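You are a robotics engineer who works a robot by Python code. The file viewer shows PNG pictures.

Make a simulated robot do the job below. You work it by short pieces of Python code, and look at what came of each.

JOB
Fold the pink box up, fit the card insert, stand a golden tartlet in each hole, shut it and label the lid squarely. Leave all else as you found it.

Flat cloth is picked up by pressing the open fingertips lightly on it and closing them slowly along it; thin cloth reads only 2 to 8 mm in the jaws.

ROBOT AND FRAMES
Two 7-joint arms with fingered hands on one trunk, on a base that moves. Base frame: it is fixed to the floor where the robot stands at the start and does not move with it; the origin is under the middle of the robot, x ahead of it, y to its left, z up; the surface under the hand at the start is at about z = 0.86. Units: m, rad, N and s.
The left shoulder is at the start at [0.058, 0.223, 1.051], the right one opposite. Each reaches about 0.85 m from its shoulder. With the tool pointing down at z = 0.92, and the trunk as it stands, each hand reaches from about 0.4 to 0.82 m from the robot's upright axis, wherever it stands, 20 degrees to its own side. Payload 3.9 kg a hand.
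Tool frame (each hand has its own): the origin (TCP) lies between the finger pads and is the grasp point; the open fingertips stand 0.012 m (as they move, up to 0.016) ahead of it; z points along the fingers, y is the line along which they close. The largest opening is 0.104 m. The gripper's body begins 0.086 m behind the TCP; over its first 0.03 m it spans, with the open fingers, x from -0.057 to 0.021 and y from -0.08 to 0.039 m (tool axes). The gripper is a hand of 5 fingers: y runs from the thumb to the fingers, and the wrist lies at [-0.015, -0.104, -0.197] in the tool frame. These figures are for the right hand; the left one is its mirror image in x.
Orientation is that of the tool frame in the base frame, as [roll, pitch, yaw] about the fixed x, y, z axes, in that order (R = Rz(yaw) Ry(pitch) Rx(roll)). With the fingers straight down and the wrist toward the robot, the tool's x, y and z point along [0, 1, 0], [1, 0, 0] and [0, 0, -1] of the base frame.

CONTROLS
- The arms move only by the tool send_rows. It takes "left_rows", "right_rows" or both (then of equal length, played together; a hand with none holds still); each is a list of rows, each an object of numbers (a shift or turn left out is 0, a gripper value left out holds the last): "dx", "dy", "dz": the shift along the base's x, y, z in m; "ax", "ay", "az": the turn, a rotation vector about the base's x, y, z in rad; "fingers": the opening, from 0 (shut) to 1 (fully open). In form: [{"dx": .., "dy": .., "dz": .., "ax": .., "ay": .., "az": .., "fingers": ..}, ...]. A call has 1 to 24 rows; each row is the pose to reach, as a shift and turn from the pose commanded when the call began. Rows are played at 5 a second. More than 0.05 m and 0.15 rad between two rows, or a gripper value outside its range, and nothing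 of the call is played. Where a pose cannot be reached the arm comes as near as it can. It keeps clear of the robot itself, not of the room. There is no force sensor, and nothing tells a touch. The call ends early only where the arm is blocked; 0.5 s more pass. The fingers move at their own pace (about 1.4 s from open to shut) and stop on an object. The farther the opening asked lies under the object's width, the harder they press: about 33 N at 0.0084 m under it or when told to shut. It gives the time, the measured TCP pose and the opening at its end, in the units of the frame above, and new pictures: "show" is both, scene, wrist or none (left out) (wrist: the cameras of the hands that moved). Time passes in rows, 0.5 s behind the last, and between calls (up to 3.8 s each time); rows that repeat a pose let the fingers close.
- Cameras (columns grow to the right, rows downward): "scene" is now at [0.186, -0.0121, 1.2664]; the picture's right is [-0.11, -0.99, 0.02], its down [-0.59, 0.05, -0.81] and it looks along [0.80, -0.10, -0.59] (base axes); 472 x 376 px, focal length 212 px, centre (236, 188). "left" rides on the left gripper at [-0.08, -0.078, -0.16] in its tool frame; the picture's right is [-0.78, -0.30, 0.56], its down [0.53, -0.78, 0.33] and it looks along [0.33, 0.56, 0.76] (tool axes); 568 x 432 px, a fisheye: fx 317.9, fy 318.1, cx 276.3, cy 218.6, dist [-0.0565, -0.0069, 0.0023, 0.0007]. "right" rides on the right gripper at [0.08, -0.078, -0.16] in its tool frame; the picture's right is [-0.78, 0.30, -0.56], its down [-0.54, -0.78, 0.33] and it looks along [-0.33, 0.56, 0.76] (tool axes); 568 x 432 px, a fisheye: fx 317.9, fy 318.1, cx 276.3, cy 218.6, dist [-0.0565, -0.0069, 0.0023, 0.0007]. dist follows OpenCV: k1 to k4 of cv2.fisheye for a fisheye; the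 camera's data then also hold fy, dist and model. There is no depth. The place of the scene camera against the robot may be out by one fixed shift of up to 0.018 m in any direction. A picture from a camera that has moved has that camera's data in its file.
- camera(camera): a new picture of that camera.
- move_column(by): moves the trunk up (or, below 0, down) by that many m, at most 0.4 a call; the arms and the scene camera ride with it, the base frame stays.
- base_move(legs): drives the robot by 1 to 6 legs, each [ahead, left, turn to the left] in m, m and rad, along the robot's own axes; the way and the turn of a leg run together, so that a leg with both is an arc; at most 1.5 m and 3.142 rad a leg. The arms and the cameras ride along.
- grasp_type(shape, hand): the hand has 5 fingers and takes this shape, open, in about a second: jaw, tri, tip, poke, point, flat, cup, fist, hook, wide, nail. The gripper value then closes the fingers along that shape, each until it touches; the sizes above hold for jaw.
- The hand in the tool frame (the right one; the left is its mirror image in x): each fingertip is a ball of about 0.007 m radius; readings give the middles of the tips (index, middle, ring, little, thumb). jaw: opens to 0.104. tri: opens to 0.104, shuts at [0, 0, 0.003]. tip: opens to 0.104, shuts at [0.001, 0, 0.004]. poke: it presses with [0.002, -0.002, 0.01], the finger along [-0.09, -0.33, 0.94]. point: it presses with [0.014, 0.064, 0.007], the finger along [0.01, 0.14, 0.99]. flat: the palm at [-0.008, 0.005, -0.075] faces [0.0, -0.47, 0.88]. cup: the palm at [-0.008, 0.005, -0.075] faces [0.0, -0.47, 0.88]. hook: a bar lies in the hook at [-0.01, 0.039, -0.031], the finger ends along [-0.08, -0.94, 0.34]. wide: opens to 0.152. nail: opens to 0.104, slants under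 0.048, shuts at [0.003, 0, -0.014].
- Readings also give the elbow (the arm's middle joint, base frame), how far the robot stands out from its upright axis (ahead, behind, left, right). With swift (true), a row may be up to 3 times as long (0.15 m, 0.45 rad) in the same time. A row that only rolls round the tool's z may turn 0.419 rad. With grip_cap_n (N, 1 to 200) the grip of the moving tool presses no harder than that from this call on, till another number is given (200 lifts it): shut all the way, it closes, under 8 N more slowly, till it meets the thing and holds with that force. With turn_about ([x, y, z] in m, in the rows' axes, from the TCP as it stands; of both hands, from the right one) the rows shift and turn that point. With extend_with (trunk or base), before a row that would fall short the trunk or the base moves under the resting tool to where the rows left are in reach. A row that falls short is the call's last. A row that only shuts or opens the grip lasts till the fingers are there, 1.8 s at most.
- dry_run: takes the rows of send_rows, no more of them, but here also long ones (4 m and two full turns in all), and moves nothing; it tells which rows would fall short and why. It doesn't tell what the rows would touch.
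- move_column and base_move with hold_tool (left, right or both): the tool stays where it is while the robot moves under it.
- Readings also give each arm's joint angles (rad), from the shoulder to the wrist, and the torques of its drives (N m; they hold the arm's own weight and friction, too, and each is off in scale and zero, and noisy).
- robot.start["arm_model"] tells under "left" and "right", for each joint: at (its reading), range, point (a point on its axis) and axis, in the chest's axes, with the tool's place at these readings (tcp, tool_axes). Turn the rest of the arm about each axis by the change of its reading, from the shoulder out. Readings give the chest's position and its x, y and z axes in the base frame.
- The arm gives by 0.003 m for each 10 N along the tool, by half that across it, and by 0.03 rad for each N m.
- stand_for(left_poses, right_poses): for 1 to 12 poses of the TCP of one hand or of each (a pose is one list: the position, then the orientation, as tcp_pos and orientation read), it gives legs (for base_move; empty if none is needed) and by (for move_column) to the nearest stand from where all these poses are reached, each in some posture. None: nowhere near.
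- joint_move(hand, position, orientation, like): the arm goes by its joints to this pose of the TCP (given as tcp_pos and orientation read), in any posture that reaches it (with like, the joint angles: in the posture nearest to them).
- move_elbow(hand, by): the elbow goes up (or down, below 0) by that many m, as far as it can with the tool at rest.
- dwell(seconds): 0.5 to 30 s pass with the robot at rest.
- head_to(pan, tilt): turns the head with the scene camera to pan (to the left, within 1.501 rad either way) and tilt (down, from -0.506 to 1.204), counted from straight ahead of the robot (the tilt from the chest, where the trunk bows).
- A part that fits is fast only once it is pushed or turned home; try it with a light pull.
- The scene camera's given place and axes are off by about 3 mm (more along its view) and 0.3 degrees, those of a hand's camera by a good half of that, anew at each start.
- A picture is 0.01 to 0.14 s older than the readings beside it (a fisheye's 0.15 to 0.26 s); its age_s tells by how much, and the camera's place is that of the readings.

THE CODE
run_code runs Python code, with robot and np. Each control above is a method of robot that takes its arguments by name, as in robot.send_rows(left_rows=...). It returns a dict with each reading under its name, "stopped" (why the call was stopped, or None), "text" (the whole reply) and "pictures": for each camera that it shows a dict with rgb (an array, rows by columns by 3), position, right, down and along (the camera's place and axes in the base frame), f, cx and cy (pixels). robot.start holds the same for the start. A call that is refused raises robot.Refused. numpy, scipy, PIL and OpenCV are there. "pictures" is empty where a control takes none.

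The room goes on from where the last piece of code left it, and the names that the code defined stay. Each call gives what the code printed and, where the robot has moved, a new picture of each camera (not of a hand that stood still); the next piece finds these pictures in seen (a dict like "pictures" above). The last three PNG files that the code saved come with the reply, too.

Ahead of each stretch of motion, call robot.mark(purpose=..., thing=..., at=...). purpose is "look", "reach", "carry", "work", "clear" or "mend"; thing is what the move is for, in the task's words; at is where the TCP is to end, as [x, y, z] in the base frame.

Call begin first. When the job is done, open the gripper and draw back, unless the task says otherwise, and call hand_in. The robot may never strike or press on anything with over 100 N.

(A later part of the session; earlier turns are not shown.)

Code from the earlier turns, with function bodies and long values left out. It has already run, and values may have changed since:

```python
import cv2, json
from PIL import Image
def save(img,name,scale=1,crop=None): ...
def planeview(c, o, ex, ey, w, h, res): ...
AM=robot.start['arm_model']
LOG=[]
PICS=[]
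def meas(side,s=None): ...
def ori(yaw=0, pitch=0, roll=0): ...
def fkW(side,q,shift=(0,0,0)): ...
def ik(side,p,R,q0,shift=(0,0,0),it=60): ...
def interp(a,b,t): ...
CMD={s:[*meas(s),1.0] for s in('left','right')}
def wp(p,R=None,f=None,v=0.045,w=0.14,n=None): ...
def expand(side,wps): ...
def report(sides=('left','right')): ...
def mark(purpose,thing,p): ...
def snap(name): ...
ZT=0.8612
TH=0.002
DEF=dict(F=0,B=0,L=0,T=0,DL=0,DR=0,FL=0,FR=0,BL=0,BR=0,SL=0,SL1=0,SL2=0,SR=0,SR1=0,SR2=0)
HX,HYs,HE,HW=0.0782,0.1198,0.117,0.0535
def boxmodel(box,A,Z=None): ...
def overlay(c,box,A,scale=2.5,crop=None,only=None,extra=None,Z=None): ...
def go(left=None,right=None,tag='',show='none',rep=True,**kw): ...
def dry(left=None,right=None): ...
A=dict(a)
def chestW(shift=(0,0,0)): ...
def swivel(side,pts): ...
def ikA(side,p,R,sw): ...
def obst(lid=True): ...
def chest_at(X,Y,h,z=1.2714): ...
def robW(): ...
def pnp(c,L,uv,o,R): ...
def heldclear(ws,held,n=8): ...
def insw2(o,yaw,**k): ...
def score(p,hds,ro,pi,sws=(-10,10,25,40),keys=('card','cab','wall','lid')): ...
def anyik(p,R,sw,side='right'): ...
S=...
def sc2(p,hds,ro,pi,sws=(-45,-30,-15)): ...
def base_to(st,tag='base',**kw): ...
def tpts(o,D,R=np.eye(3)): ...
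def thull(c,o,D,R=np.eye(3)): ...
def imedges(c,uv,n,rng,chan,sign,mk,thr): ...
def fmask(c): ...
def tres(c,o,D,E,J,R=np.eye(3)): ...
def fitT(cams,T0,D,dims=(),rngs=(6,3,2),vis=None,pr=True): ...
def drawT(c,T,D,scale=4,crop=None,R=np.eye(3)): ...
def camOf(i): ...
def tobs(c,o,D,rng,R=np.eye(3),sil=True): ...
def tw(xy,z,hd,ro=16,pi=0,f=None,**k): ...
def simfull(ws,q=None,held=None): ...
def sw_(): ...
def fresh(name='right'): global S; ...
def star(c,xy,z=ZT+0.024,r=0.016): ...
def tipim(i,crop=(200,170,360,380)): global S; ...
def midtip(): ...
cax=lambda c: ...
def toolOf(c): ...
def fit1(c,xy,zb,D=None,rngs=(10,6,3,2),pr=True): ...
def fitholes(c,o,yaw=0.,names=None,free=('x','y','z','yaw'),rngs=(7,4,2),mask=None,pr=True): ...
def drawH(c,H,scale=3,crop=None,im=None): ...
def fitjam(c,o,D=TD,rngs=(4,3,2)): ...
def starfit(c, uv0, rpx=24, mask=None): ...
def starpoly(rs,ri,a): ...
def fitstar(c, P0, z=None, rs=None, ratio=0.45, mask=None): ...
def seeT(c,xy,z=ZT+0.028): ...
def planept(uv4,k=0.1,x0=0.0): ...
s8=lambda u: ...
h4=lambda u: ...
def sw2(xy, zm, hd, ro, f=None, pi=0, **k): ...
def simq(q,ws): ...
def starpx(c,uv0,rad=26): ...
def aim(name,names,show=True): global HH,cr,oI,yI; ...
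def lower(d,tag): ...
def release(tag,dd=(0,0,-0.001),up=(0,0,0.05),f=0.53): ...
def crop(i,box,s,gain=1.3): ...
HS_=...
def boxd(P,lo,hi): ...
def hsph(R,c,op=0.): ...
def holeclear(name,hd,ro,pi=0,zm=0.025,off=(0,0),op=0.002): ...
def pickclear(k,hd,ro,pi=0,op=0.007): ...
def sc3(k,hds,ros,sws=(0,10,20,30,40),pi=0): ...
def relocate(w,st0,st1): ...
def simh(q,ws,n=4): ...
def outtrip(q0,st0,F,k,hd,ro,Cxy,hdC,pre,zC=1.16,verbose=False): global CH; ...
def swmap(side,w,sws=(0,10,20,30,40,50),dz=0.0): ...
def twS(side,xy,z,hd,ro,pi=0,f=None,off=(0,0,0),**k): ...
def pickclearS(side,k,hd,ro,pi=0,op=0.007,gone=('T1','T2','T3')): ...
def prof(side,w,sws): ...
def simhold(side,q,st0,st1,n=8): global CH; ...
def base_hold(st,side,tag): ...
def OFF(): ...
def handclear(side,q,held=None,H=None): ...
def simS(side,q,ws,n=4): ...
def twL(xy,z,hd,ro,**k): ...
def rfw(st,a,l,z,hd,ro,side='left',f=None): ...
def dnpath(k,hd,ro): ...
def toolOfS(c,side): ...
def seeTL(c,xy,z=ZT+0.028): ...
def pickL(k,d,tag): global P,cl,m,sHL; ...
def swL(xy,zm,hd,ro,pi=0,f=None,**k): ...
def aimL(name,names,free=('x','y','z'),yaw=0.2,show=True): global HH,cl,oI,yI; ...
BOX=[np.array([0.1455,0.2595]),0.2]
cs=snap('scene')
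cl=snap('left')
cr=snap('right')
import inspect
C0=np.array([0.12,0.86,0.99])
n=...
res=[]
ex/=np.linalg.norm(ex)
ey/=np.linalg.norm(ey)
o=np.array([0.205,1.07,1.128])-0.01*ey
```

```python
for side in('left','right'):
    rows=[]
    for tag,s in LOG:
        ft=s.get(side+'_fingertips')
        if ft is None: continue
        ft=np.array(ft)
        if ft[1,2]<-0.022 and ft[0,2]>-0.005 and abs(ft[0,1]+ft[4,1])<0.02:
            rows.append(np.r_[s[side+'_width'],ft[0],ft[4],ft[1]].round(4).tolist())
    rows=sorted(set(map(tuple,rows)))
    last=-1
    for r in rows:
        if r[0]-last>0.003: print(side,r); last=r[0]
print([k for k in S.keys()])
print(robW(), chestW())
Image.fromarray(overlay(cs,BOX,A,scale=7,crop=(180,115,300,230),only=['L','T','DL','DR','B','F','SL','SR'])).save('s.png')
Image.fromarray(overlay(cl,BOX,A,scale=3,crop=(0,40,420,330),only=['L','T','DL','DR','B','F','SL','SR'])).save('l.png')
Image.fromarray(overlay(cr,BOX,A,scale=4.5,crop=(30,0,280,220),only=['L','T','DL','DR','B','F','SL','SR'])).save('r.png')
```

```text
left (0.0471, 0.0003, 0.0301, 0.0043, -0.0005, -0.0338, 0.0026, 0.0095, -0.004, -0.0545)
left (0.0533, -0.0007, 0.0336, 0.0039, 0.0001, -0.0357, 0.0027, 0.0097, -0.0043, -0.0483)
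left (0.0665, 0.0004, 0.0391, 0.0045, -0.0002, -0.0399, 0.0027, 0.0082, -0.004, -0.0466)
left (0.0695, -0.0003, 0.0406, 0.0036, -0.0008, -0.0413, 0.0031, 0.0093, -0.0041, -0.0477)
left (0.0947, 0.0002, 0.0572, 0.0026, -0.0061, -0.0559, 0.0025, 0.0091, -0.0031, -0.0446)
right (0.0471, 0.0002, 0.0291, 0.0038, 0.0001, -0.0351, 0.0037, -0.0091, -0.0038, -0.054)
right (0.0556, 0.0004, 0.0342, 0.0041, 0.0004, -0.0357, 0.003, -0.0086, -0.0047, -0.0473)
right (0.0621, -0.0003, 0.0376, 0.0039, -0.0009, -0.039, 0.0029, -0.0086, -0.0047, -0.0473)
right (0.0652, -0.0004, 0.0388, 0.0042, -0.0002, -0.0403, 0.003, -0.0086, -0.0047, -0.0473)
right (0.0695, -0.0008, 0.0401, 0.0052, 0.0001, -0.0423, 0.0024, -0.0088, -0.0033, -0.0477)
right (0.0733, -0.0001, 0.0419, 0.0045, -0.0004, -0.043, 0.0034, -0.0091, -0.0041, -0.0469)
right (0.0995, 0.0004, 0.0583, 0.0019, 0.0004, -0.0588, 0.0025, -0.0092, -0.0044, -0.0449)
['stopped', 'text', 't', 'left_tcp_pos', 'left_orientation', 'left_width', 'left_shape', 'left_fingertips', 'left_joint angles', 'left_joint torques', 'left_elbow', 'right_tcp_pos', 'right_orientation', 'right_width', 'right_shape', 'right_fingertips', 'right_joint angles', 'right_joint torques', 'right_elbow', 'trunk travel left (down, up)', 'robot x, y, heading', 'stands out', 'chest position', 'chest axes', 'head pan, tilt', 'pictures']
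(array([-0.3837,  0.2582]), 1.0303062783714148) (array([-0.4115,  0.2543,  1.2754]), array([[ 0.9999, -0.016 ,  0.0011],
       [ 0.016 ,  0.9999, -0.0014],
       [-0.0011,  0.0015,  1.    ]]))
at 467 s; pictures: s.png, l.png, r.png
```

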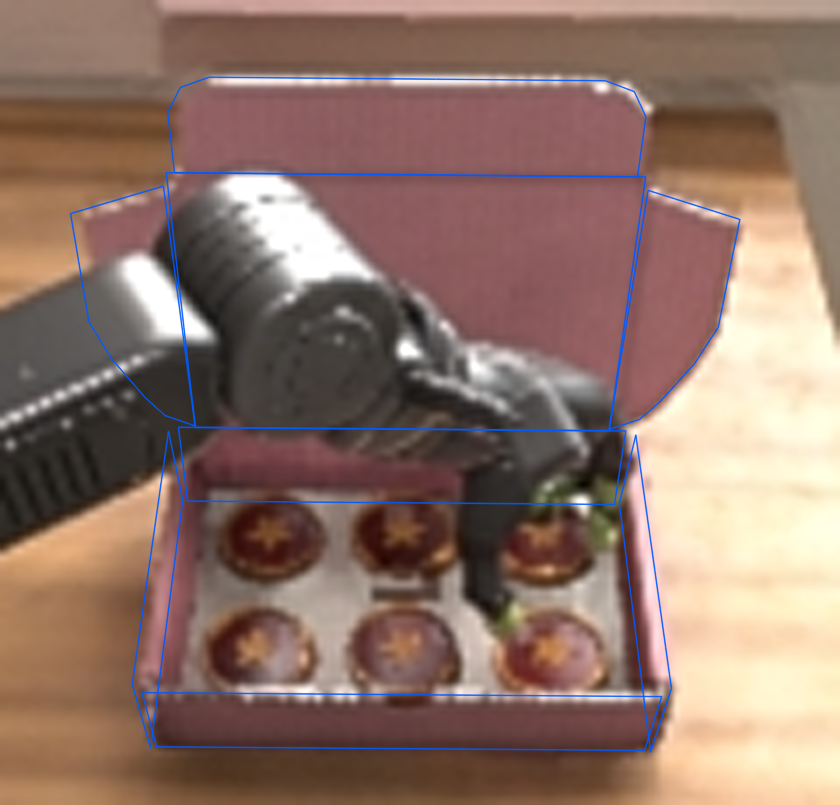

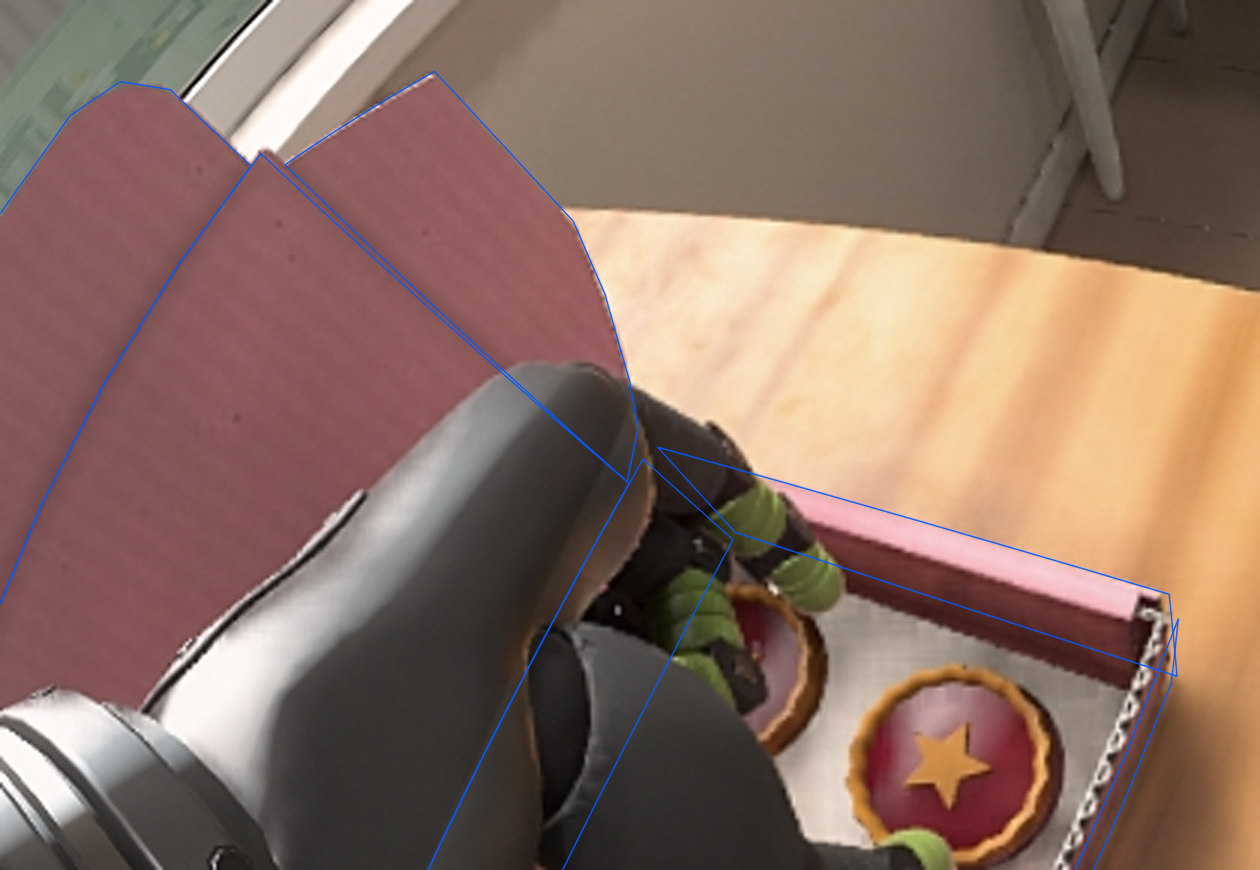

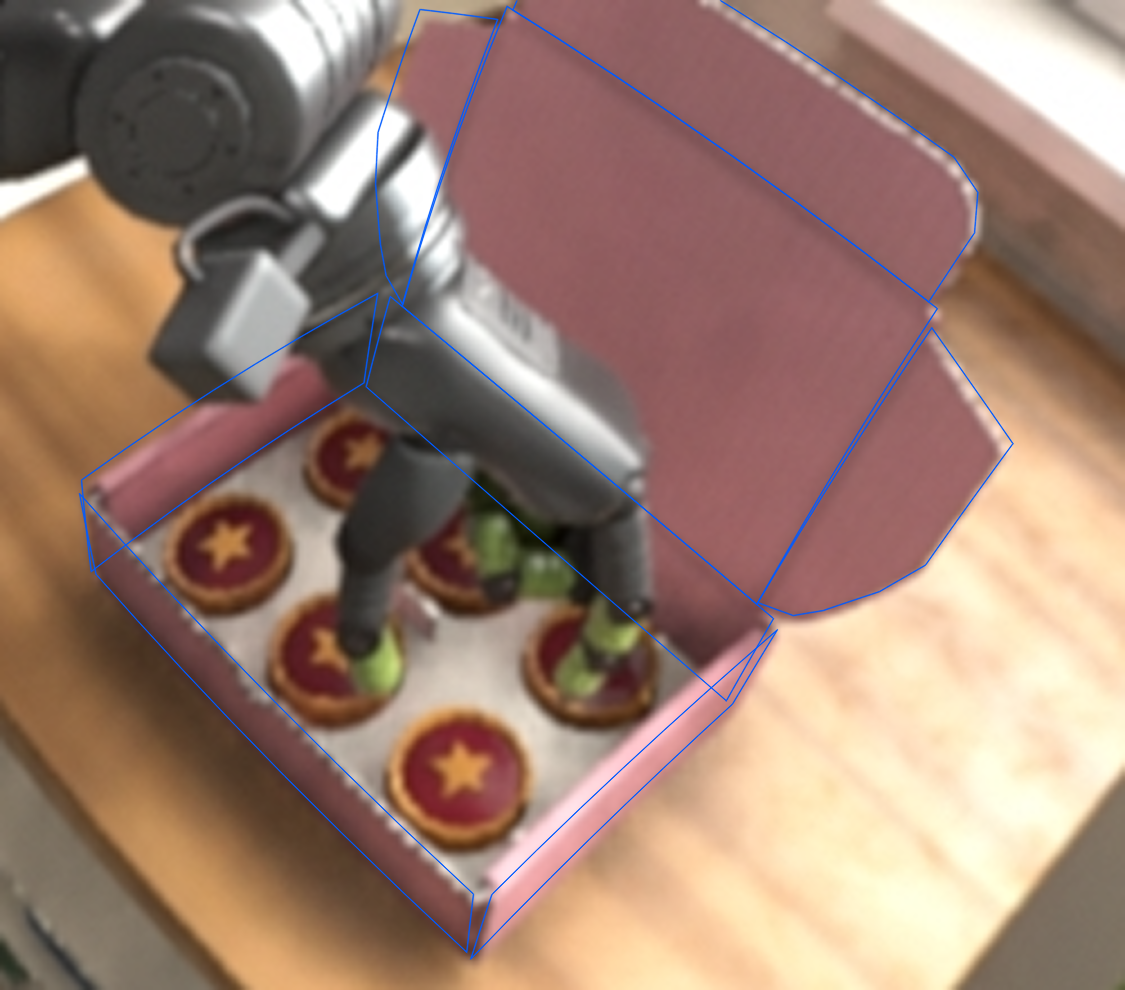

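```python
CH=None
def dOf(f): return f*0.105+0.0135
def thumbT(f): return np.array([0,-dOf(f)/2-0.001,0.003])
def indexT(f): return np.array([0,dOf(f)/2-0.0005,0.004])
def handS(side,p,R,f):
    H=HS_.copy(); ot=-thumbT(f)[1]-0.036; oi=indexT(f)[1]-0.029
    H[:7,1]+=oi*np.array([1,.9,.75,.65,.55,.3,0]); H[7:14,1]-=ot*np.array([1,.9,.8,.7,.6,.5,.3])
    ex=np.array([[0,-0.03,-0.10,0.03],[-0.02,-0.02,-0.10,0.03],[-0.015,-0.06,-0.145,0.04],[-0.015,-0.104,-0.197,0.05]])
    H=np.vstack([H,ex])
    if side=='left': H[:,0]*=-1
    return p+H[:,:3]@R.T,H[:,3]
def polyd(C,P,fr):
    O,u,v,n=fr; L=np.c_[(C-O)@u,(C-O)@v]; h=(C-O)@n; Q=np.c_[(P-O)@u,(P-O)@v].astype(np.float32)*1000
    d=np.array([max(0,-cv2.pointPolygonTest(Q,(float(a*1000),float(b*1000)),True)) for a,b in L])/1000
    return np.hypot(d,h)-0.001
GRP={'idx':range(0,7),'th':range(7,14),'curl':range(14,27),'cam':[27],'body':range(28,32)}
def boxclr(side,p,R,f,box,A_,pan=('L','T','DL','DR','F','B','SL','SR','SL1','SR1'),lim=0.012):
    C,r=handS(side,p,R,f); P,fr=boxmodel(box,A_); out={}
    for k in pan:
        d=polyd(C,P[k],fr[k])-r
        for g,ii in GRP.items():
            m=d[list(ii)].min()
            if m<lim: out[g+'-'+k]=round(float(m*1000),1)
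    m=(C[:,2]-r).min()-ZT
    if m<lim: out['table']=round(float(m*1000),1)
    return out
def tuckpt(q,y,th,L=0,n=0,box=None,B=None):
    P,fr=boxmodel(box or BOX,{**A,'T':th,'L':L,'B':B or A['B']}); f=fr['T']; return f[0]+q*f[1]+y*f[2]+n*f[3]
MID=np.array([0,-0.0007,0.0035])
def midwp(c,R,f,**k): return wp(c-R@MID,R,f,**k)
print('edge',tuckpt(0.046,0,0),'crease',tuckpt(0,0,0))
yT=0.03; qT=0.031
R0=ori(0,18,0)
WT=[wp([0.122,0.215,1.02],ori(-28,6,-8),0.52),wp([0.175,0.27,1.112],ori(-8,15,-2),0.5),midwp(tuckpt(qT,yT,0)+[-0.02,0,0.024],R0,0.42),midwp(tuckpt(qT,yT,0),R0,0.36)]
ARC=[(th,midwp(tuckpt(qT,yT,th),ori(0,18+0.6*th,0),0.0)) for th in (20,40,60,80,100)]
for x in expand('left',WT): print(x[0].round(3),boxclr('left',*x,BOX,A))
for th,w in ARC: print(th,w['p'].round(3),boxclr('left',w['p'],w['R'],0.02,BOX,{**A,'T':th}))
OB=obst(False)
for z in (1.2714,1.207,1.16,1.125):
    CH=None if z>1.27 else chest_at(-0.3837,0.2582,1.0,z)
    q=np.array(S['left_joint angles']); q=ik('left',*meas('left'),q)[0]
    r1=simS('left',q,WT); r2=simS('left',r1[0],[w for _,w in ARC])
    print(z,r1[0].round(2),r1[1:],'|',r2[0].round(2),r2[1:])
CH=None
print(AM['left']['range'])
```

```text
edge [0.2456 0.2598 1.1127] crease [0.2416 0.2598 1.0669]
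[0.116 0.2   0.969] {}
[0.119 0.207 0.995] {}
[0.122 0.215 1.02 ] {}
[0.14  0.233 1.051] {}
[0.157 0.252 1.081] {}
[0.175 0.27  1.112] {}
[0.199 0.28  1.119] {'idx-T': 11.1}
[0.224 0.29  1.125] {'idx-T': 10.1}
[0.244 0.29  1.101] {'curl-T': 11.1}
20 [0.232 0.29  1.1  ] {'idx-T': -0.3, 'th-T': -1.3, 'curl-T': 10.1}
40 [0.222 0.29  1.095] {'idx-T': -0.1, 'th-T': -1.0, 'curl-T': 9.6}
60 [0.214 0.29  1.087] {'idx-T': -0.0, 'th-T': -0.9, 'curl-T': 9.7}
80 [0.209 0.29  1.077] {'idx-T': -0.1, 'th-T': -0.9, 'curl-T': 10.4}
100 [0.207 0.29  1.066] {'idx-T': -0.3, 'th-T': -1.1, 'curl-T': 11.5}
1.2714 [ 1.26  0.28 -1.17  1.48  0.4  -1.34  1.06] ({}, 0.58, 0.0, -1.0, -24) | [ 0.9   0.33 -1.52  1.49 -1.15 -1.33  1.93] ({}, 0.67, 0.0, -1.26, -18)
1.207 [ 1.43  0.27 -1.18  1.49  0.53 -1.43  1.05] ({}, 0.49, 0.0, -1.14, -21) | [ 1.08  0.38 -1.57  1.68 -0.97 -1.4   1.8 ] ({}, 0.58, 0.0, -1.37, -13)
1.16 [ 1.56  0.27 -1.16  1.5   0.61 -1.49  1.03] ({}, 0.42, 0.0, -1.23, -20) | [ 1.23  0.41 -1.59  1.79 -0.85 -1.45  1.73] ({}, 0.52, 0.0, -1.43, -9)
1.125 [ 1.66  0.26 -1.15  1.48  0.67 -1.53  1.02] ({'card': 0.115}, 0.38, 0.0, -1.3, -19) | [ 1.34  0.42 -1.59  1.87 -0.76 -1.48  1.68] ({'card': 0.112}, 0.48, 0.0, -1.47, -7)
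[[-1.15192, 2.96706], [-0.40143, 2.56563], [-2.56563, 2.56563], [0.03491, 2.51327], [-2.86234, 2.86234], [-2.00713, 2.00713], [-3.00197, 3.00197]]
at 467 s; pictures: none, as the robot has not moved
```

```python
SG={'left':1,'right':-1}
def oS(side,h,p,r): return ori(-SG[side]*h,p,-SG[side]*r)
def Aof(al,ph,th): return {**A,'L':180-A['B']-al,'DL':ph,'DR':ph,'T':th}
def flappt(side,a,b,n,A_,box=None):
    P,fr=boxmodel(box or BOX,A_); f=fr['DL' if side=='left' else 'DR']; return f[0]+a*f[1]+b*f[2]+n*f[3]
def thwp(c,R,f,**k): return wp(c-R@thumbT(f),R,f,**k)
def wedge(side,R,f,back=0.012):
    # plan view: inboard-most outline of the thumb at 'back' in front of the tip's middle -> offset, slope
    C,r=handS(side,-R@thumbT(f),R,f); C=C[7:11]; r=r[7:11]
    Cs=np.vstack([np.linspace(C[i],C[i+1],10) for i in range(3)]); rs=np.hstack([np.linspace(r[i],r[i+1],10) for i in range(3)])
    g=lambda x:np.max(-SG[side]*Cs[:,1]+np.sqrt(np.maximum(rs**2-(Cs[:,0]-x)**2,0))-9*(np.abs(Cs[:,0]-x)>rs))
    return round(g(-back)*1000,1),round(np.degrees(np.arctan((g(-back+0.004)-g(-back-0.004))/0.008)))
bC=0.113
for f in (0.5,0.6):
  for h,p,r in((20,45,25),(25,45,25),(15,45,25),(25,45,30),(30,45,30),(25,55,25),(25,35,30),(20,40,35)):
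    R=oS('left',h,p,r); o=[]
    A_=Aof(90,100,52); w=thwp(flappt('left',0.031,bC,-0.009,A_),R,f)
    c=boxclr('left',w['p'],R,f,BOX,A_,lim=0.02)
    print(f,h,p,r,'wedge',wedge('left',R,f),c)
print()
for f in (0.5,0.6):
  for h,p,r in((35,45,0),(35,35,5),(35,30,10),(30,25,5),(40,30,10),(35,20,10)):
    R=oS('left',h,p,r); A_=Aof(25,100,52); w=thwp(flappt('left',0.031,bC,-0.009,A_),R,f)
    P,fr=boxmodel(BOX,A_); F=fr['L']; i=w['p']+R@indexT(f)-F[0]
    print(f,h,p,r,'index b,y,n',np.round([i@F[1],i@F[2],-i@F[3]],3),boxclr('left',w['p'],R,f,BOX,A_,lim=0.02))
```

```text
0.5 20 45 25 wedge (np.float64(5.2), 17) {'idx-L': 12.3, 'idx-T': 13.6, 'idx-DL': 16.3, 'th-DL': -0.6}
0.5 25 45 25 wedge (np.float64(4.3), 22) {'idx-L': 11.5, 'idx-T': 12.1, 'idx-DL': 15.6, 'th-DL': -0.7}
0.5 15 45 25 wedge (np.float64(6.1), 12) {'idx-L': 13.6, 'idx-T': 15.5, 'idx-DL': 17.4, 'th-DL': -0.6}
0.5 25 45 30 wedge (np.float64(4.0), 23) {'idx-L': 13.2, 'idx-T': 14.3, 'idx-DL': 16.7, 'th-DL': -0.7}
0.5 30 45 30 wedge (np.float64(3.1), 28) {'idx-L': 12.6, 'idx-T': 12.9, 'idx-DL': 16.1, 'th-DL': -0.7}
0.5 25 55 25 wedge (np.float64(5.0), 18) {'idx-L': 9.9, 'idx-T': 11.8, 'idx-DL': 15.9, 'th-DL': -0.7}
0.5 25 35 30 wedge (np.float64(3.1), 29) {'idx-L': 17.5, 'curl-L': 18.8, 'idx-T': 18.3, 'idx-DL': 19.6, 'th-DL': -0.7}
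0.5 20 40 35 wedge (np.float64(4.1), 23) {'idx-L': 17.9, 'idx-T': 19.7, 'idx-DL': 20.0, 'th-DL': -0.7}
0.6 20 45 25 wedge (np.float64(5.1), 17) {'th-DL': -0.6}
0.6 25 45 25 wedge (np.float64(4.2), 22) {'th-DL': -0.7}
0.6 15 45 25 wedge (np.float64(6.0), 13) {'th-DL': -0.6}
0.6 25 45 30 wedge (np.float64(3.9), 24) {'th-DL': -0.7}
0.6 30 45 30 wedge (np.float64(2.9), 29) {'th-DL': -0.7}
0.6 25 55 25 wedge (np.float64(4.9), 18) {'idx-L': 19.8, 'th-DL': -0.7}
0.6 25 35 30 wedge (np.float64(2.9), 30) {'curl-L': 18.5, 'th-DL': -0.7, 'curl-DL': 19.8}
0.6 20 40 35 wedge (np.float64(3.9), 25) {'th-DL': -0.7}

0.5 35 45 0 index b,y,n [0.097 0.084 0.026] {'idx-L': 18.6, 'curl-L': 8.8, 'th-T': 14.9, 'th-DL': -0.3, 'curl-DL': 10.4, 'th-SL': 10.9, 'th-SL1': 8.3}
0.5 35 35 5 index b,y,n [0.086 0.083 0.021] {'idx-L': 13.7, 'th-L': 14.7, 'curl-L': 10.1, 'th-T': 13.6, 'th-DL': -0.3, 'curl-DL': 11.7, 'th-SL': 10.8, 'th-SL1': 8.2}
0.5 35 30 10 index b,y,n [0.081 0.083 0.018] {'idx-L': 10.6, 'th-L': 13.0, 'curl-L': 10.7, 'th-T': 14.7, 'th-DL': -0.3, 'curl-DL': 12.2, 'th-SL': 10.8, 'th-SL1': 8.1}
0.5 30 25 5 index b,y,n [0.076 0.083 0.015] {'idx-L': 7.5, 'th-L': 5.9, 'curl-L': 9.6, 'th-T': 7.5, 'th-DL': -0.2, 'curl-DL': 11.2, 'th-SL': 10.7, 'th-SL1': 8.1}
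0.5 40 30 10 index b,y,n [0.083 0.078 0.017] {'idx-L': 9.4, 'th-L': 14.8, 'curl-L': 10.2, 'th-T': 17.3, 'th-DL': -0.3, 'curl-DL': 11.7, 'th-SL': 10.8, 'th-SL1': 8.1}
0.5 35 20 10 index b,y,n [0.074 0.079 0.01 ] {'idx-L': 2.4, 'th-L': 7.7, 'curl-L': 8.9, 'th-T': 11.3, 'th-DL': -0.2, 'curl-DL': 10.4, 'th-SL': 10.7, 'th-SL1': 8.0}
0.6 35 45 0 index b,y,n [0.095 0.08  0.036] {'th-L': 19.2, 'curl-L': 12.1, 'th-T': 13.6, 'th-DL': -0.3, 'curl-DL': 13.8, 'th-SL': 10.9, 'th-SL1': 8.3}
0.6 35 35 5 index b,y,n [0.082 0.078 0.03 ] {'th-L': 12.5, 'curl-L': 13.4, 'th-T': 12.4, 'th-DL': -0.3, 'curl-DL': 15.0, 'th-SL': 10.8, 'th-SL1': 8.2}
0.6 35 30 10 index b,y,n [0.075 0.078 0.026] {'idx-L': 18.6, 'th-L': 11.1, 'curl-L': 13.7, 'th-T': 13.6, 'th-DL': -0.3, 'curl-DL': 15.2, 'th-SL': 10.8, 'th-SL1': 8.1}
0.6 30 25 5 index b,y,n [0.07  0.079 0.023] {'idx-L': 15.0, 'th-L': 3.9, 'curl-L': 13.0, 'th-T': 6.4, 'th-DL': -0.2, 'curl-DL': 14.5, 'th-SL': 10.7, 'th-SL1': 8.1}
0.6 40 30 10 index b,y,n [0.078 0.073 0.025] {'idx-L': 17.3, 'th-L': 13.0, 'curl-L': 13.3, 'th-T': 16.0, 'th-DL': -0.3, 'curl-DL': 14.8, 'th-SL': 10.8, 'th-SL1': 8.1}
0.6 35 20 10 index b,y,n [0.067 0.073 0.017] {'idx-L': 9.1, 'th-L': 6.3, 'curl-L': 12.0, 'th-T': 10.0, 'th-DL': -0.2, 'curl-DL': 13.4, 'th-SL': 10.7, 'th-SL1': 8.0}
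at 467 s; pictures: none, as the robot has not moved
```

```python
fF=0.55
def planlid(side):
    Rq=oS(side,20,45,25); Re=oS(side,35,30,8); W=[]
    W.append(thwp(flappt(side,0.07,bC,0.0,Aof(95,0,52)),Rq,fF))
    W.append(thwp(flappt(side,0.05,bC,-0.013,Aof(95,0,52)),Rq,fF))
    W.append(thwp(flappt(side,0.031,bC,-0.009,Aof(88,100,52)),Rq,fF))
    for al,t in((68,0.25),(48,0.6),(25,1)):
        R=interp((np.zeros(3),Rq),(np.zeros(3),Re),t)[1]
        W.append(thwp(flappt(side,0.031,bC,-0.009,Aof(al,100,52)),R,fF))
    if side=='left':
        A_=Aof(20,88,97); P,fr=boxmodel(BOX,A_); f=fr['T']
        W.append(thwp(f[0]+0.028*f[1]-0.009*f[3]+0.0*f[2],oS(side,15,25,10),0.4))
    else:
        W.append(thwp(np.array([BOX[0][0]+0.093,BOX[0][1],ZT+0.045]),oS(side,78,15,15),fF))
    return W
for z in (1.2714,1.207,1.16,1.125):
    CH=None if z>1.27 else chest_at(-0.3837,0.2582,1.0,z)
    for side in('left','right'):
        for var in ((0,) if side=='left' else (0,1)):
            if side=='left': q=ik('left',ARC[-1][1]['p'],ARC[-1][1]['R'],[0.9,0.33,-1.52,1.49,-1.15,-1.33,1.93])[0]
            else:
                p,R=meas('right'); p=p+[0,0,z-1.2714]
                q=ik('right',p,R,S['right_joint angles'])[0] if var==0 else ikA('right',p,R,-15)[0][1]
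            o=[]
            for w in planlid(side):
                r=simS(side,q,[w]); q=r[0]; o.append((r[2],r[3],r[5]))
            print(z,side,var,o,q.round(2))
CH=None
print(swivel('right',fkW('right',np.array(S['right_joint angles']))[2]))
```

```text
1.2714 left 0 [(0.62, 0.0, -3), (0.63, 0.0, -4), (0.66, 0.0, 0), (0.71, 0.0, 3), (0.69, 0.0, 7), (0.68, 0.0, 13), (0.57, 0.0, 8)] [ 1.34  0.48 -1.95  1.94 -0.02 -1.09  1.95]
1.2714 right 0 [(0.0, 0.177, 35), (0.0, 0.189, 36), (0.0, 0.122, 41), (0.0, 0.103, 43), (0.0, 0.101, 46), (0.0, 0.129, 48), (0.0, 0.524, 78)] [-1.15  2.57 -0.03  1.3  -1.98 -0.7   3.  ]
1.2714 right 1 [(0.27, 0.0, -29), (1.01, 0.0, -32), (0.78, 0.0, -42), (0.69, 0.0, -35), (0.67, 0.0, -26), (0.68, 0.0, -17), (0.25, 0.047, -144)] [ 1.35 -0.03 -2.23  0.28  0.06  1.08  1.73]
1.207 left 0 [(0.7, 0.0, -3), (0.91, 0.0, -4), (0.68, 0.0, -5), (0.58, 0.0, -1), (0.56, 0.0, 3), (0.57, 0.0, 10), (0.44, 0.0, 0)] [ 1.37  0.53 -1.75  2.07  0.15 -1.18  1.75]
1.207 right 0 [(0.0, 0.07, 30), (0.0, 0.082, 31), (0.0, 0.026, 34), (0.0, 0.009, 36), (0.0, 0.0, 39), (0.0, 0.013, 43), (0.0, 0.346, 38)] [-1.15  2.57  0.76  0.91  0.28  0.87  1.65]
1.207 right 1 [(0.25, 0.0, -29), (0.88, 0.0, -32), (0.65, 0.0, -39), (0.56, 0.0, -33), (0.53, 0.0, -26), (0.54, 0.0, -19), (0.0, 0.026, -23)] [ 1.37 -0.12 -1.18  0.03  2.11 -1.3  -1.31]
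1.16 left 0 [(0.61, 0.0, -4), (0.83, 0.0, -5), (0.6, 0.0, -8), (0.51, 0.0, -5), (0.48, 0.0, 0), (0.49, 0.0, 6), (0.36, 0.0, -5)] [ 1.41  0.55 -1.6   2.15  0.27 -1.27  1.62]
1.16 right 0 [(0.01, 0.0, 25), (0.0, 0.005, 27), (0.03, 0.0, 31), (0.12, 0.0, 33), (0.17, 0.0, 37), (0.14, 0.0, 40), (0.0, 0.297, 33)] [-1.15  2.57  0.85  0.9   0.13  0.9   1.79]
1.16 right 1 [(0.23, 0.0, -32), (0.8, 0.0, -35), (0.58, 0.0, -39), (0.48, 0.0, -34), (0.45, 0.0, -28), (0.46, 0.0, -22), (0.01, 0.01, -29)] [ 1.48 -0.12 -1.07  0.04  1.99 -1.35 -1.24]
1.125 left 0 [(0.55, 0.0, -7), (0.79, 0.0, -8), (0.57, 0.0, -11), (0.47, 0.0, -8), (0.43, 0.0, -3), (0.44, 0.0, 2), (0.32, 0.0, -7)] [ 1.45  0.55 -1.49  2.19  0.37 -1.33  1.55]
1.125 right 0 [(0.15, 0.0, 25), (0.13, 0.0, 27), (0.16, 0.0, 31), (0.21, 0.0, 32), (0.24, 0.0, 33), (0.19, 0.0, 36), (0.0, 0.265, 30)] [-1.15  2.57  0.93  0.9   0.02  0.93  1.9 ]
1.125 right 1 [(0.22, 0.0, -35), (0.76, 0.0, -37), (0.54, 0.0, -41), (0.44, 0.0, -36), (0.41, 0.0, -30), (0.41, 0.0, -25), (0.23, 0.0, -34)] [ 1.5  -0.03 -1.    0.27  1.89 -1.35 -1.08]
23.54651422295219
at 467 s; pictures: none, as the robot has not moved
```

```python
def hh(wl,fl,wr,fr_):
    a,ra=handS('left',wl['p'],wl['R'],fl); b,rb=handS('right',wr['p'],wr['R'],fr_)
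    return round(float((np.linalg.norm(a[:,None]-b[None],axis=2)-ra[:,None]-rb[None]).min()),3)
def pushw(y,al=20,th=97,o=(15,25,10),f=0.4,q=0.028):
    P,fr=boxmodel(BOX,Aof(al,88,th)); F=fr['T']; return thwp(F[0]+q*F[1]-0.009*F[3]+y*F[2],oS('left',*o),f)
CH=None
res=[]
for fing,f in(('th',0.55),('idx',0.0)):
  for h in(30,40,50,60):
    for p in(-15,0,15):
      for r in(0,15,30):
        for y in(-0.04,0.0):
            R=oS('right',h,p,r); c=np.array([BOX[0][0]+0.0925,BOX[0][1]+y,ZT+0.046])
            w=wp(c-R@(thumbT(f) if fing=='th' else indexT(f)),R,f)
            best=max([(s[0][0],sw,s[0][1]) for sw in(-35,-20,-5) for s in [ikA('right',w['p'],R,sw)] if s] or [(-1,0,0)],key=lambda x:x[0])
            cl_=boxclr('right',w['p'],R,f,BOX,Aof(25,88,60),pan=('L','B'),lim=0.006)
            res.append((fing,h,p,r,y,round(best[0],2),best[1],hh(pushw(y),0.4,w,f),cl_))
for r in res:
    if r[5]>0.4 and r[7]>0.035: print(r)
```

```text
('th', 30, 0, 0, -0.04, 0.55, -5, 0.037, {'th-L': -5.7, 'th-B': -5.7})
('th', 30, 0, 0, 0.0, 0.43, -5, 0.037, {'th-L': -5.6, 'th-B': -5.6})
('th', 30, 0, 15, -0.04, 0.51, -5, 0.072, {'th-L': -4.5, 'th-B': -4.5})
('th', 30, 15, 30, -0.04, 0.68, -20, 0.063, {'th-L': -7.0, 'th-B': -7.0})
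('th', 30, 15, 30, 0.0, 0.61, -5, 0.064, {'th-L': -6.9, 'th-B': -6.9})
('th', 40, 15, 15, -0.04, 0.69, -5, 0.039, {'th-L': -6.9, 'th-B': -6.9})
('th', 40, 15, 15, 0.0, 0.59, -5, 0.039, {'th-L': -6.8, 'th-B': -6.8})
('th', 50, 15, 15, -0.04, 0.53, -35, 0.048, {'th-L': -5.7, 'th-B': -5.7})
('th', 50, 15, 15, 0.0, 0.44, -35, 0.048, {'th-L': -5.6, 'th-B': -5.6})
('idx', 30, -15, 0, -0.04, 0.51, -5, 0.047, {'idx-L': 4.4, 'th-L': -4.8, 'idx-B': 2.3, 'th-B': -7.2})
('idx', 30, 0, 15, -0.04, 0.74, -5, 0.042, {'idx-L': 4.3, 'th-L': -10.8, 'idx-B': 2.2, 'th-B': -7.1})
('idx', 30, 0, 15, 0.0, 0.65, -5, 0.042, {'idx-L': 4.5, 'th-L': -10.7, 'idx-B': 2.3, 'th-B': -7.2})
('idx', 30, 0, 30, -0.04, 0.67, -20, 0.071, {'idx-L': 4.4, 'th-L': -11.0, 'idx-B': 2.3, 'th-B': -7.1})
('idx', 30, 0, 30, 0.0, 0.61, -5, 0.071, {'idx-L': 4.5, 'th-L': -11.0, 'idx-B': 2.4, 'th-B': -7.2})
('idx', 30, 15, 30, -0.04, 0.83, -20, 0.047, {'idx-L': 4.3, 'th-L': -10.4, 'idx-B': 2.2, 'th-B': -6.9})
('idx', 30, 15, 30, 0.0, 0.78, -5, 0.047, {'idx-L': 4.5, 'th-L': -10.5, 'idx-B': 2.3, 'th-B': -7.0})
('idx', 40, -15, 0, -0.04, 0.49, -5, 0.044, {'idx-L': 4.4, 'th-L': -4.2, 'idx-B': 2.2, 'th-B': -8.5})
('idx', 40, 0, 15, -0.04, 0.68, -5, 0.05, {'idx-L': 4.4, 'th-L': -9.7, 'idx-B': 2.2, 'th-B': -8.5})
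('idx', 40, 0, 15, 0.0, 0.59, -5, 0.05, {'idx-L': 4.5, 'th-L': -9.6, 'idx-B': 2.4, 'th-B': -8.6})
('idx', 40, 15, 30, -0.04, 0.76, -20, 0.066, {'idx-L': 4.4, 'th-L': -10.8, 'idx-B': 2.2, 'th-B': -8.0})
('idx', 40, 15, 30, 0.0, 0.68, -20, 0.066, {'idx-L': 4.5, 'th-L': -10.8, 'idx-B': 2.3, 'th-B': -8.1})
('idx', 50, -15, 0, -0.04, 0.45, -5, 0.044, {'idx-L': 4.4, 'th-L': -4.3, 'idx-B': 2.2, 'th-B': -7.8})
('idx', 50, 0, 15, -0.04, 0.51, -35, 0.061, {'idx-L': 4.4, 'th-L': -8.3, 'idx-B': 2.2, 'th-B': -7.8})
('idx', 50, 0, 15, 0.0, 0.42, -35, 0.061, {'idx-L': 4.5, 'th-L': -8.3, 'idx-B': 2.4, 'th-B': -7.7})
('idx', 50, 15, 15, -0.04, 0.75, -20, 0.049, {'idx-L': 4.3, 'th-L': -9.4, 'idx-B': 2.2, 'th-B': -7.9})
('idx', 50, 15, 15, 0.0, 0.69, -5, 0.049, {'idx-L': 4.4, 'th-L': -9.3, 'idx-B': 2.3, 'th-B': -7.8})
('idx', 60, 15, 0, -0.04, 0.79, -5, 0.037, {'idx-L': 4.2, 'th-L': -9.0, 'idx-B': 2.1, 'th-B': -7.0})
('idx', 60, 15, 0, 0.0, 0.71, -5, 0.037, {'idx-L': 4.4, 'th-L': -9.0, 'idx-B': 2.2, 'th-B': -7.1})
('idx', 60, 15, 15, -0.04, 0.52, -35, 0.068, {'idx-L': 4.3, 'th-L': -8.4, 'idx-B': 2.2, 'th-B': -8.5})
('idx', 60, 15, 15, 0.0, 0.48, -35, 0.068, {'idx-L': 4.4, 'th-L': -8.5, 'idx-B': 2.3, 'th-B': -8.7})
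at 467 s; pictures: none, as the robot has not moved
```

```python
report(['left'])
if dry(left=WT+[w for _,w in ARC]):
    mark('reach','tuck flap of the pink box lid',WT[-1]['p'])
    go(left=[dict(w,v=0.04) for w in WT[:-1]]+[dict(WT[-1],n=2)],tag='toTuck')
    cs=snap('scene'); cl=snap('left'); cr=snap('right')
    o=['L','T','DL','DR']
    Image.fromarray(overlay(cs,BOX,A,scale=6,crop=(160,90,320,230),only=o)).save('s.png')
    Image.fromarray(overlay(cl,BOX,A,scale=2,only=o)).save('l.png')
    Image.fromarray(overlay(cr,BOX,A,scale=4,crop=(30,0,280,220),only=o)).save('r.png')
    print(S['left_joint torques'])
```

```text
left tcp [0.1117 0.1923 0.9442] meas-cmd mm [-1.7  0.3  0.7] rot deg [ 0.1 -0.2  0.1] w 0.0533 q [1.037, 0.274, -1.229, 1.424, 1.045, -0.977, 0.344] elbow [-0.1   0.56  1.12]
   tips [[0.1353, 0.1683, 0.9406], [0.1223, 0.2101, 0.9891], [0.1307, 0.2235, 0.9922], [0.1388, 0.2336, 0.997], [0.0852, 0.2162, 0.9415]]
left every row is in reach
toTuck rows 10 t 469.5
left tcp [0.2411 0.2876 1.1021] meas-cmd mm [-2.7 -2.3  0.8] rot deg [ 0.1 -0.2  0.1] w 0.0387 q [1.267, 0.279, -1.189, 1.496, 0.398, -1.356, 1.08] elbow [-0.07  0.56  1.19]
   tips [[0.2654, 0.2877, 1.1072], [0.2219, 0.2972, 1.1467], [0.2172, 0.3126, 1.1531], [0.2138, 0.3232, 1.1588], [0.2172, 0.287, 1.0907]]
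[17.01, 0.86, 6.56, 2.94, -0.97, 0.43, 0.08]
at 470 s; pictures: scene, left, s.png, l.png, r.png
```

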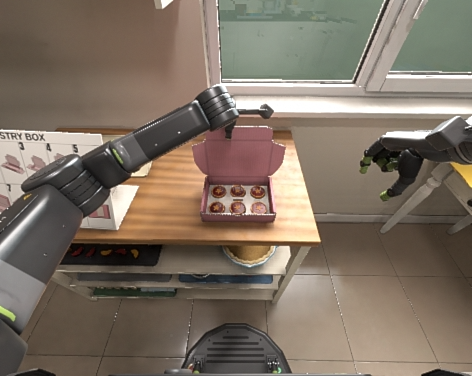

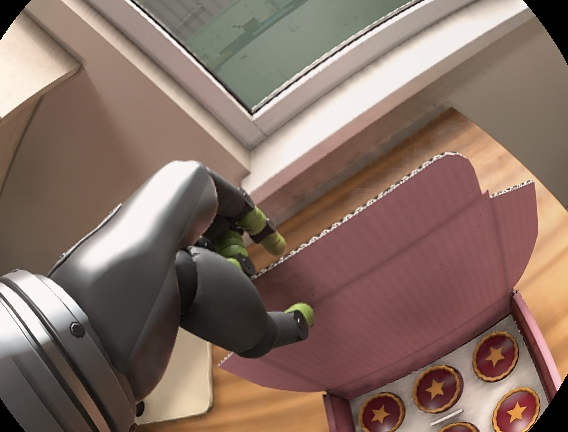

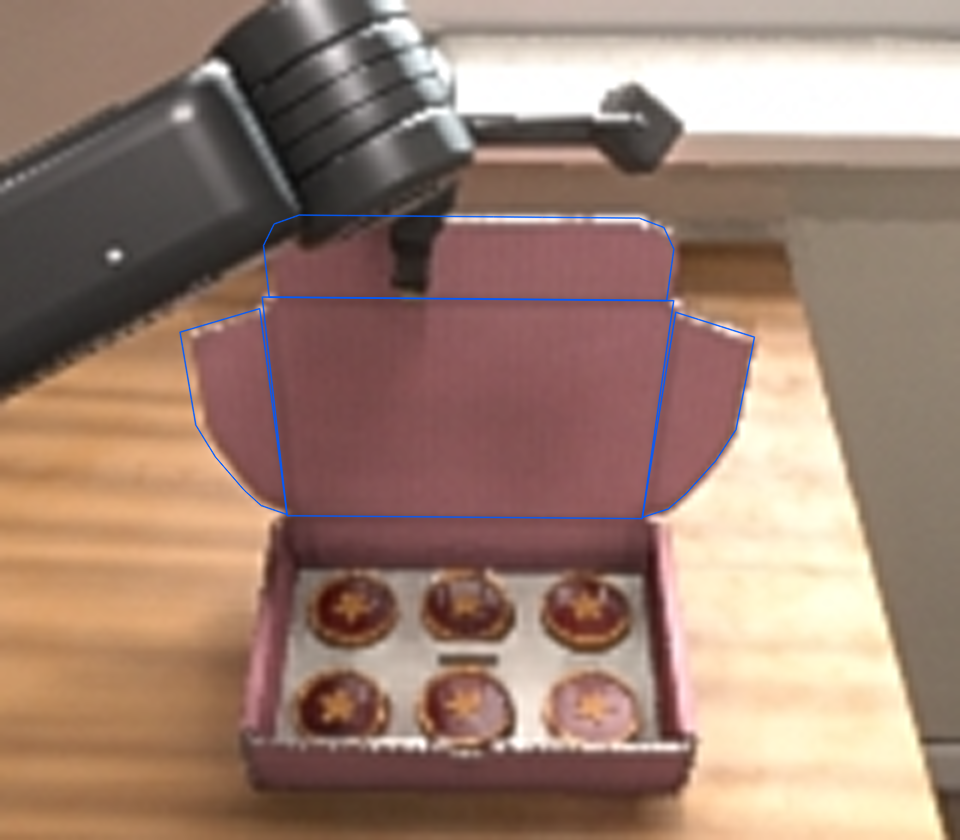

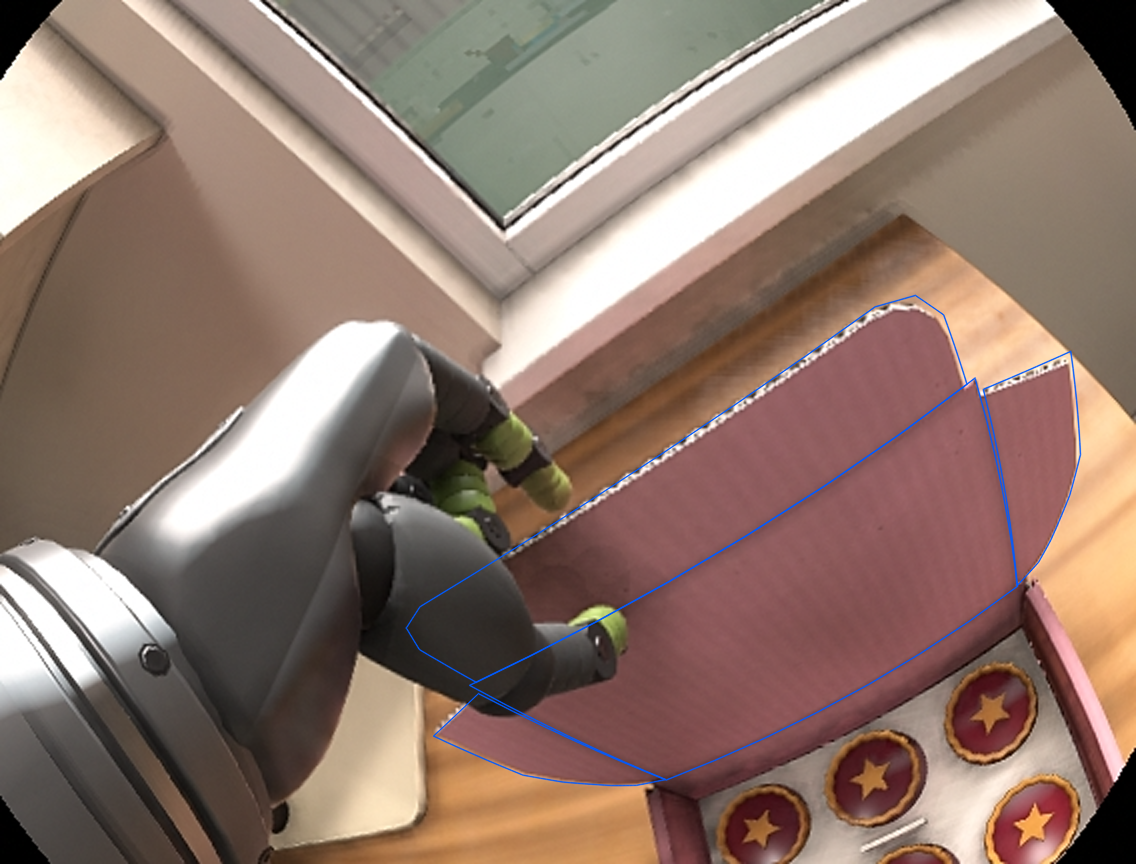

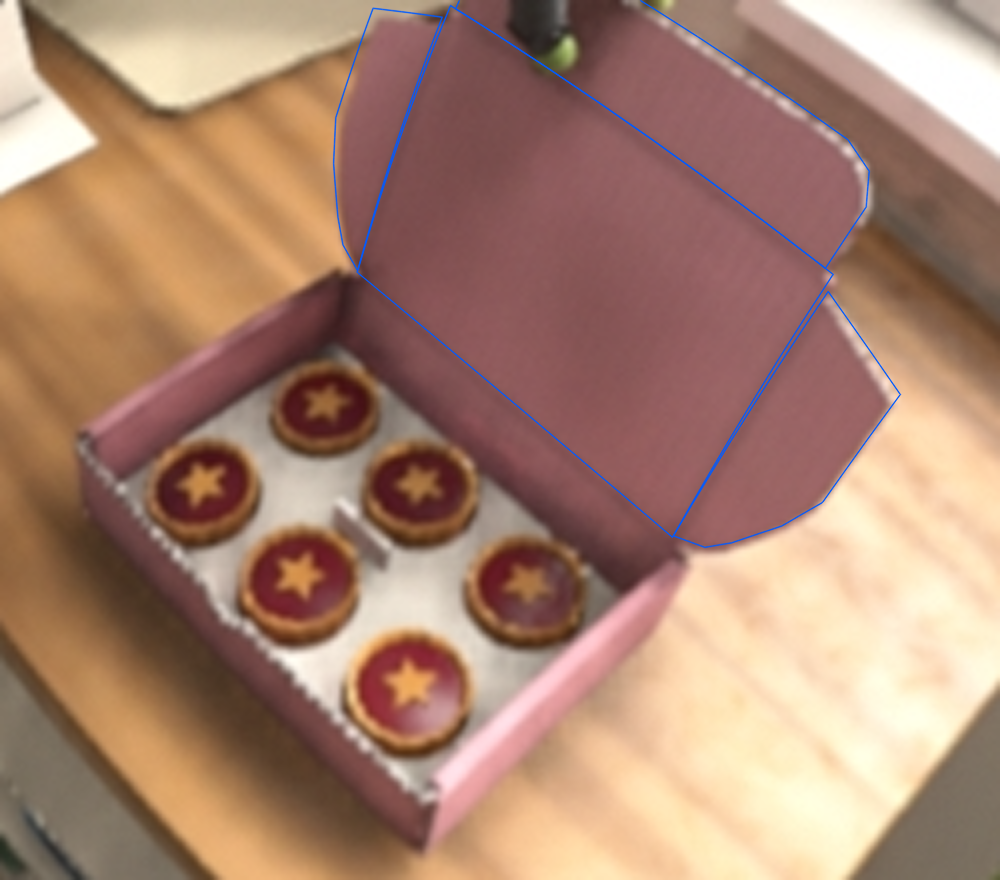

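```python
mark('work','tuck flap of the pink box lid',ARC[-1][1]['p'])
W=[wp(CMD['left'][0],CMD['left'][1],0.0,n=1)]+[dict(w,p=w['p']+[0.001,0,-0.001],w=0.12) for _,w in ARC]
go(left=W,tag='foldTuck',grip_cap_n=12)
print(S['left_joint torques'])
cs=snap('scene'); cl=snap('left'); cr=snap('right')
o=['L','T','DL','DR','F','SR','SL']; A1={**A,'T':98}
Image.fromarray(overlay(cs,BOX,A1,scale=6,crop=(160,90,320,230),only=o)).save('s.png')
Image.fromarray(overlay(cl,BOX,A1,scale=2,only=o)).save('l.png')
Image.fromarray(overlay(cr,BOX,A1,scale=4,crop=(30,0,280,220),only=o)).save('r.png')
```

```text
foldTuck rows 11 t 474.0
left tcp [0.2056 0.2872 1.0714] meas-cmd mm [-2.7 -2.5  6.8] rot deg [-0.1 -0.6  0.1] w 0.0003 q [0.908, 0.326, -1.527, 1.496, -1.147, -1.344, 1.925] elbow [-0.13  0.57  1.08]
   tips [[0.2108, 0.2861, 1.0761], [0.1468, 0.2966, 1.0813], [0.1414, 0.3118, 1.0804], [0.1347, 0.3243, 1.0805], [0.206, 0.2874, 1.0653]]
[9.29, -0.06, 2.49, 2.04, 0.45, 0.64, -0.02]
at 474 s; pictures: scene, left, s.png, l.png, r.png
```

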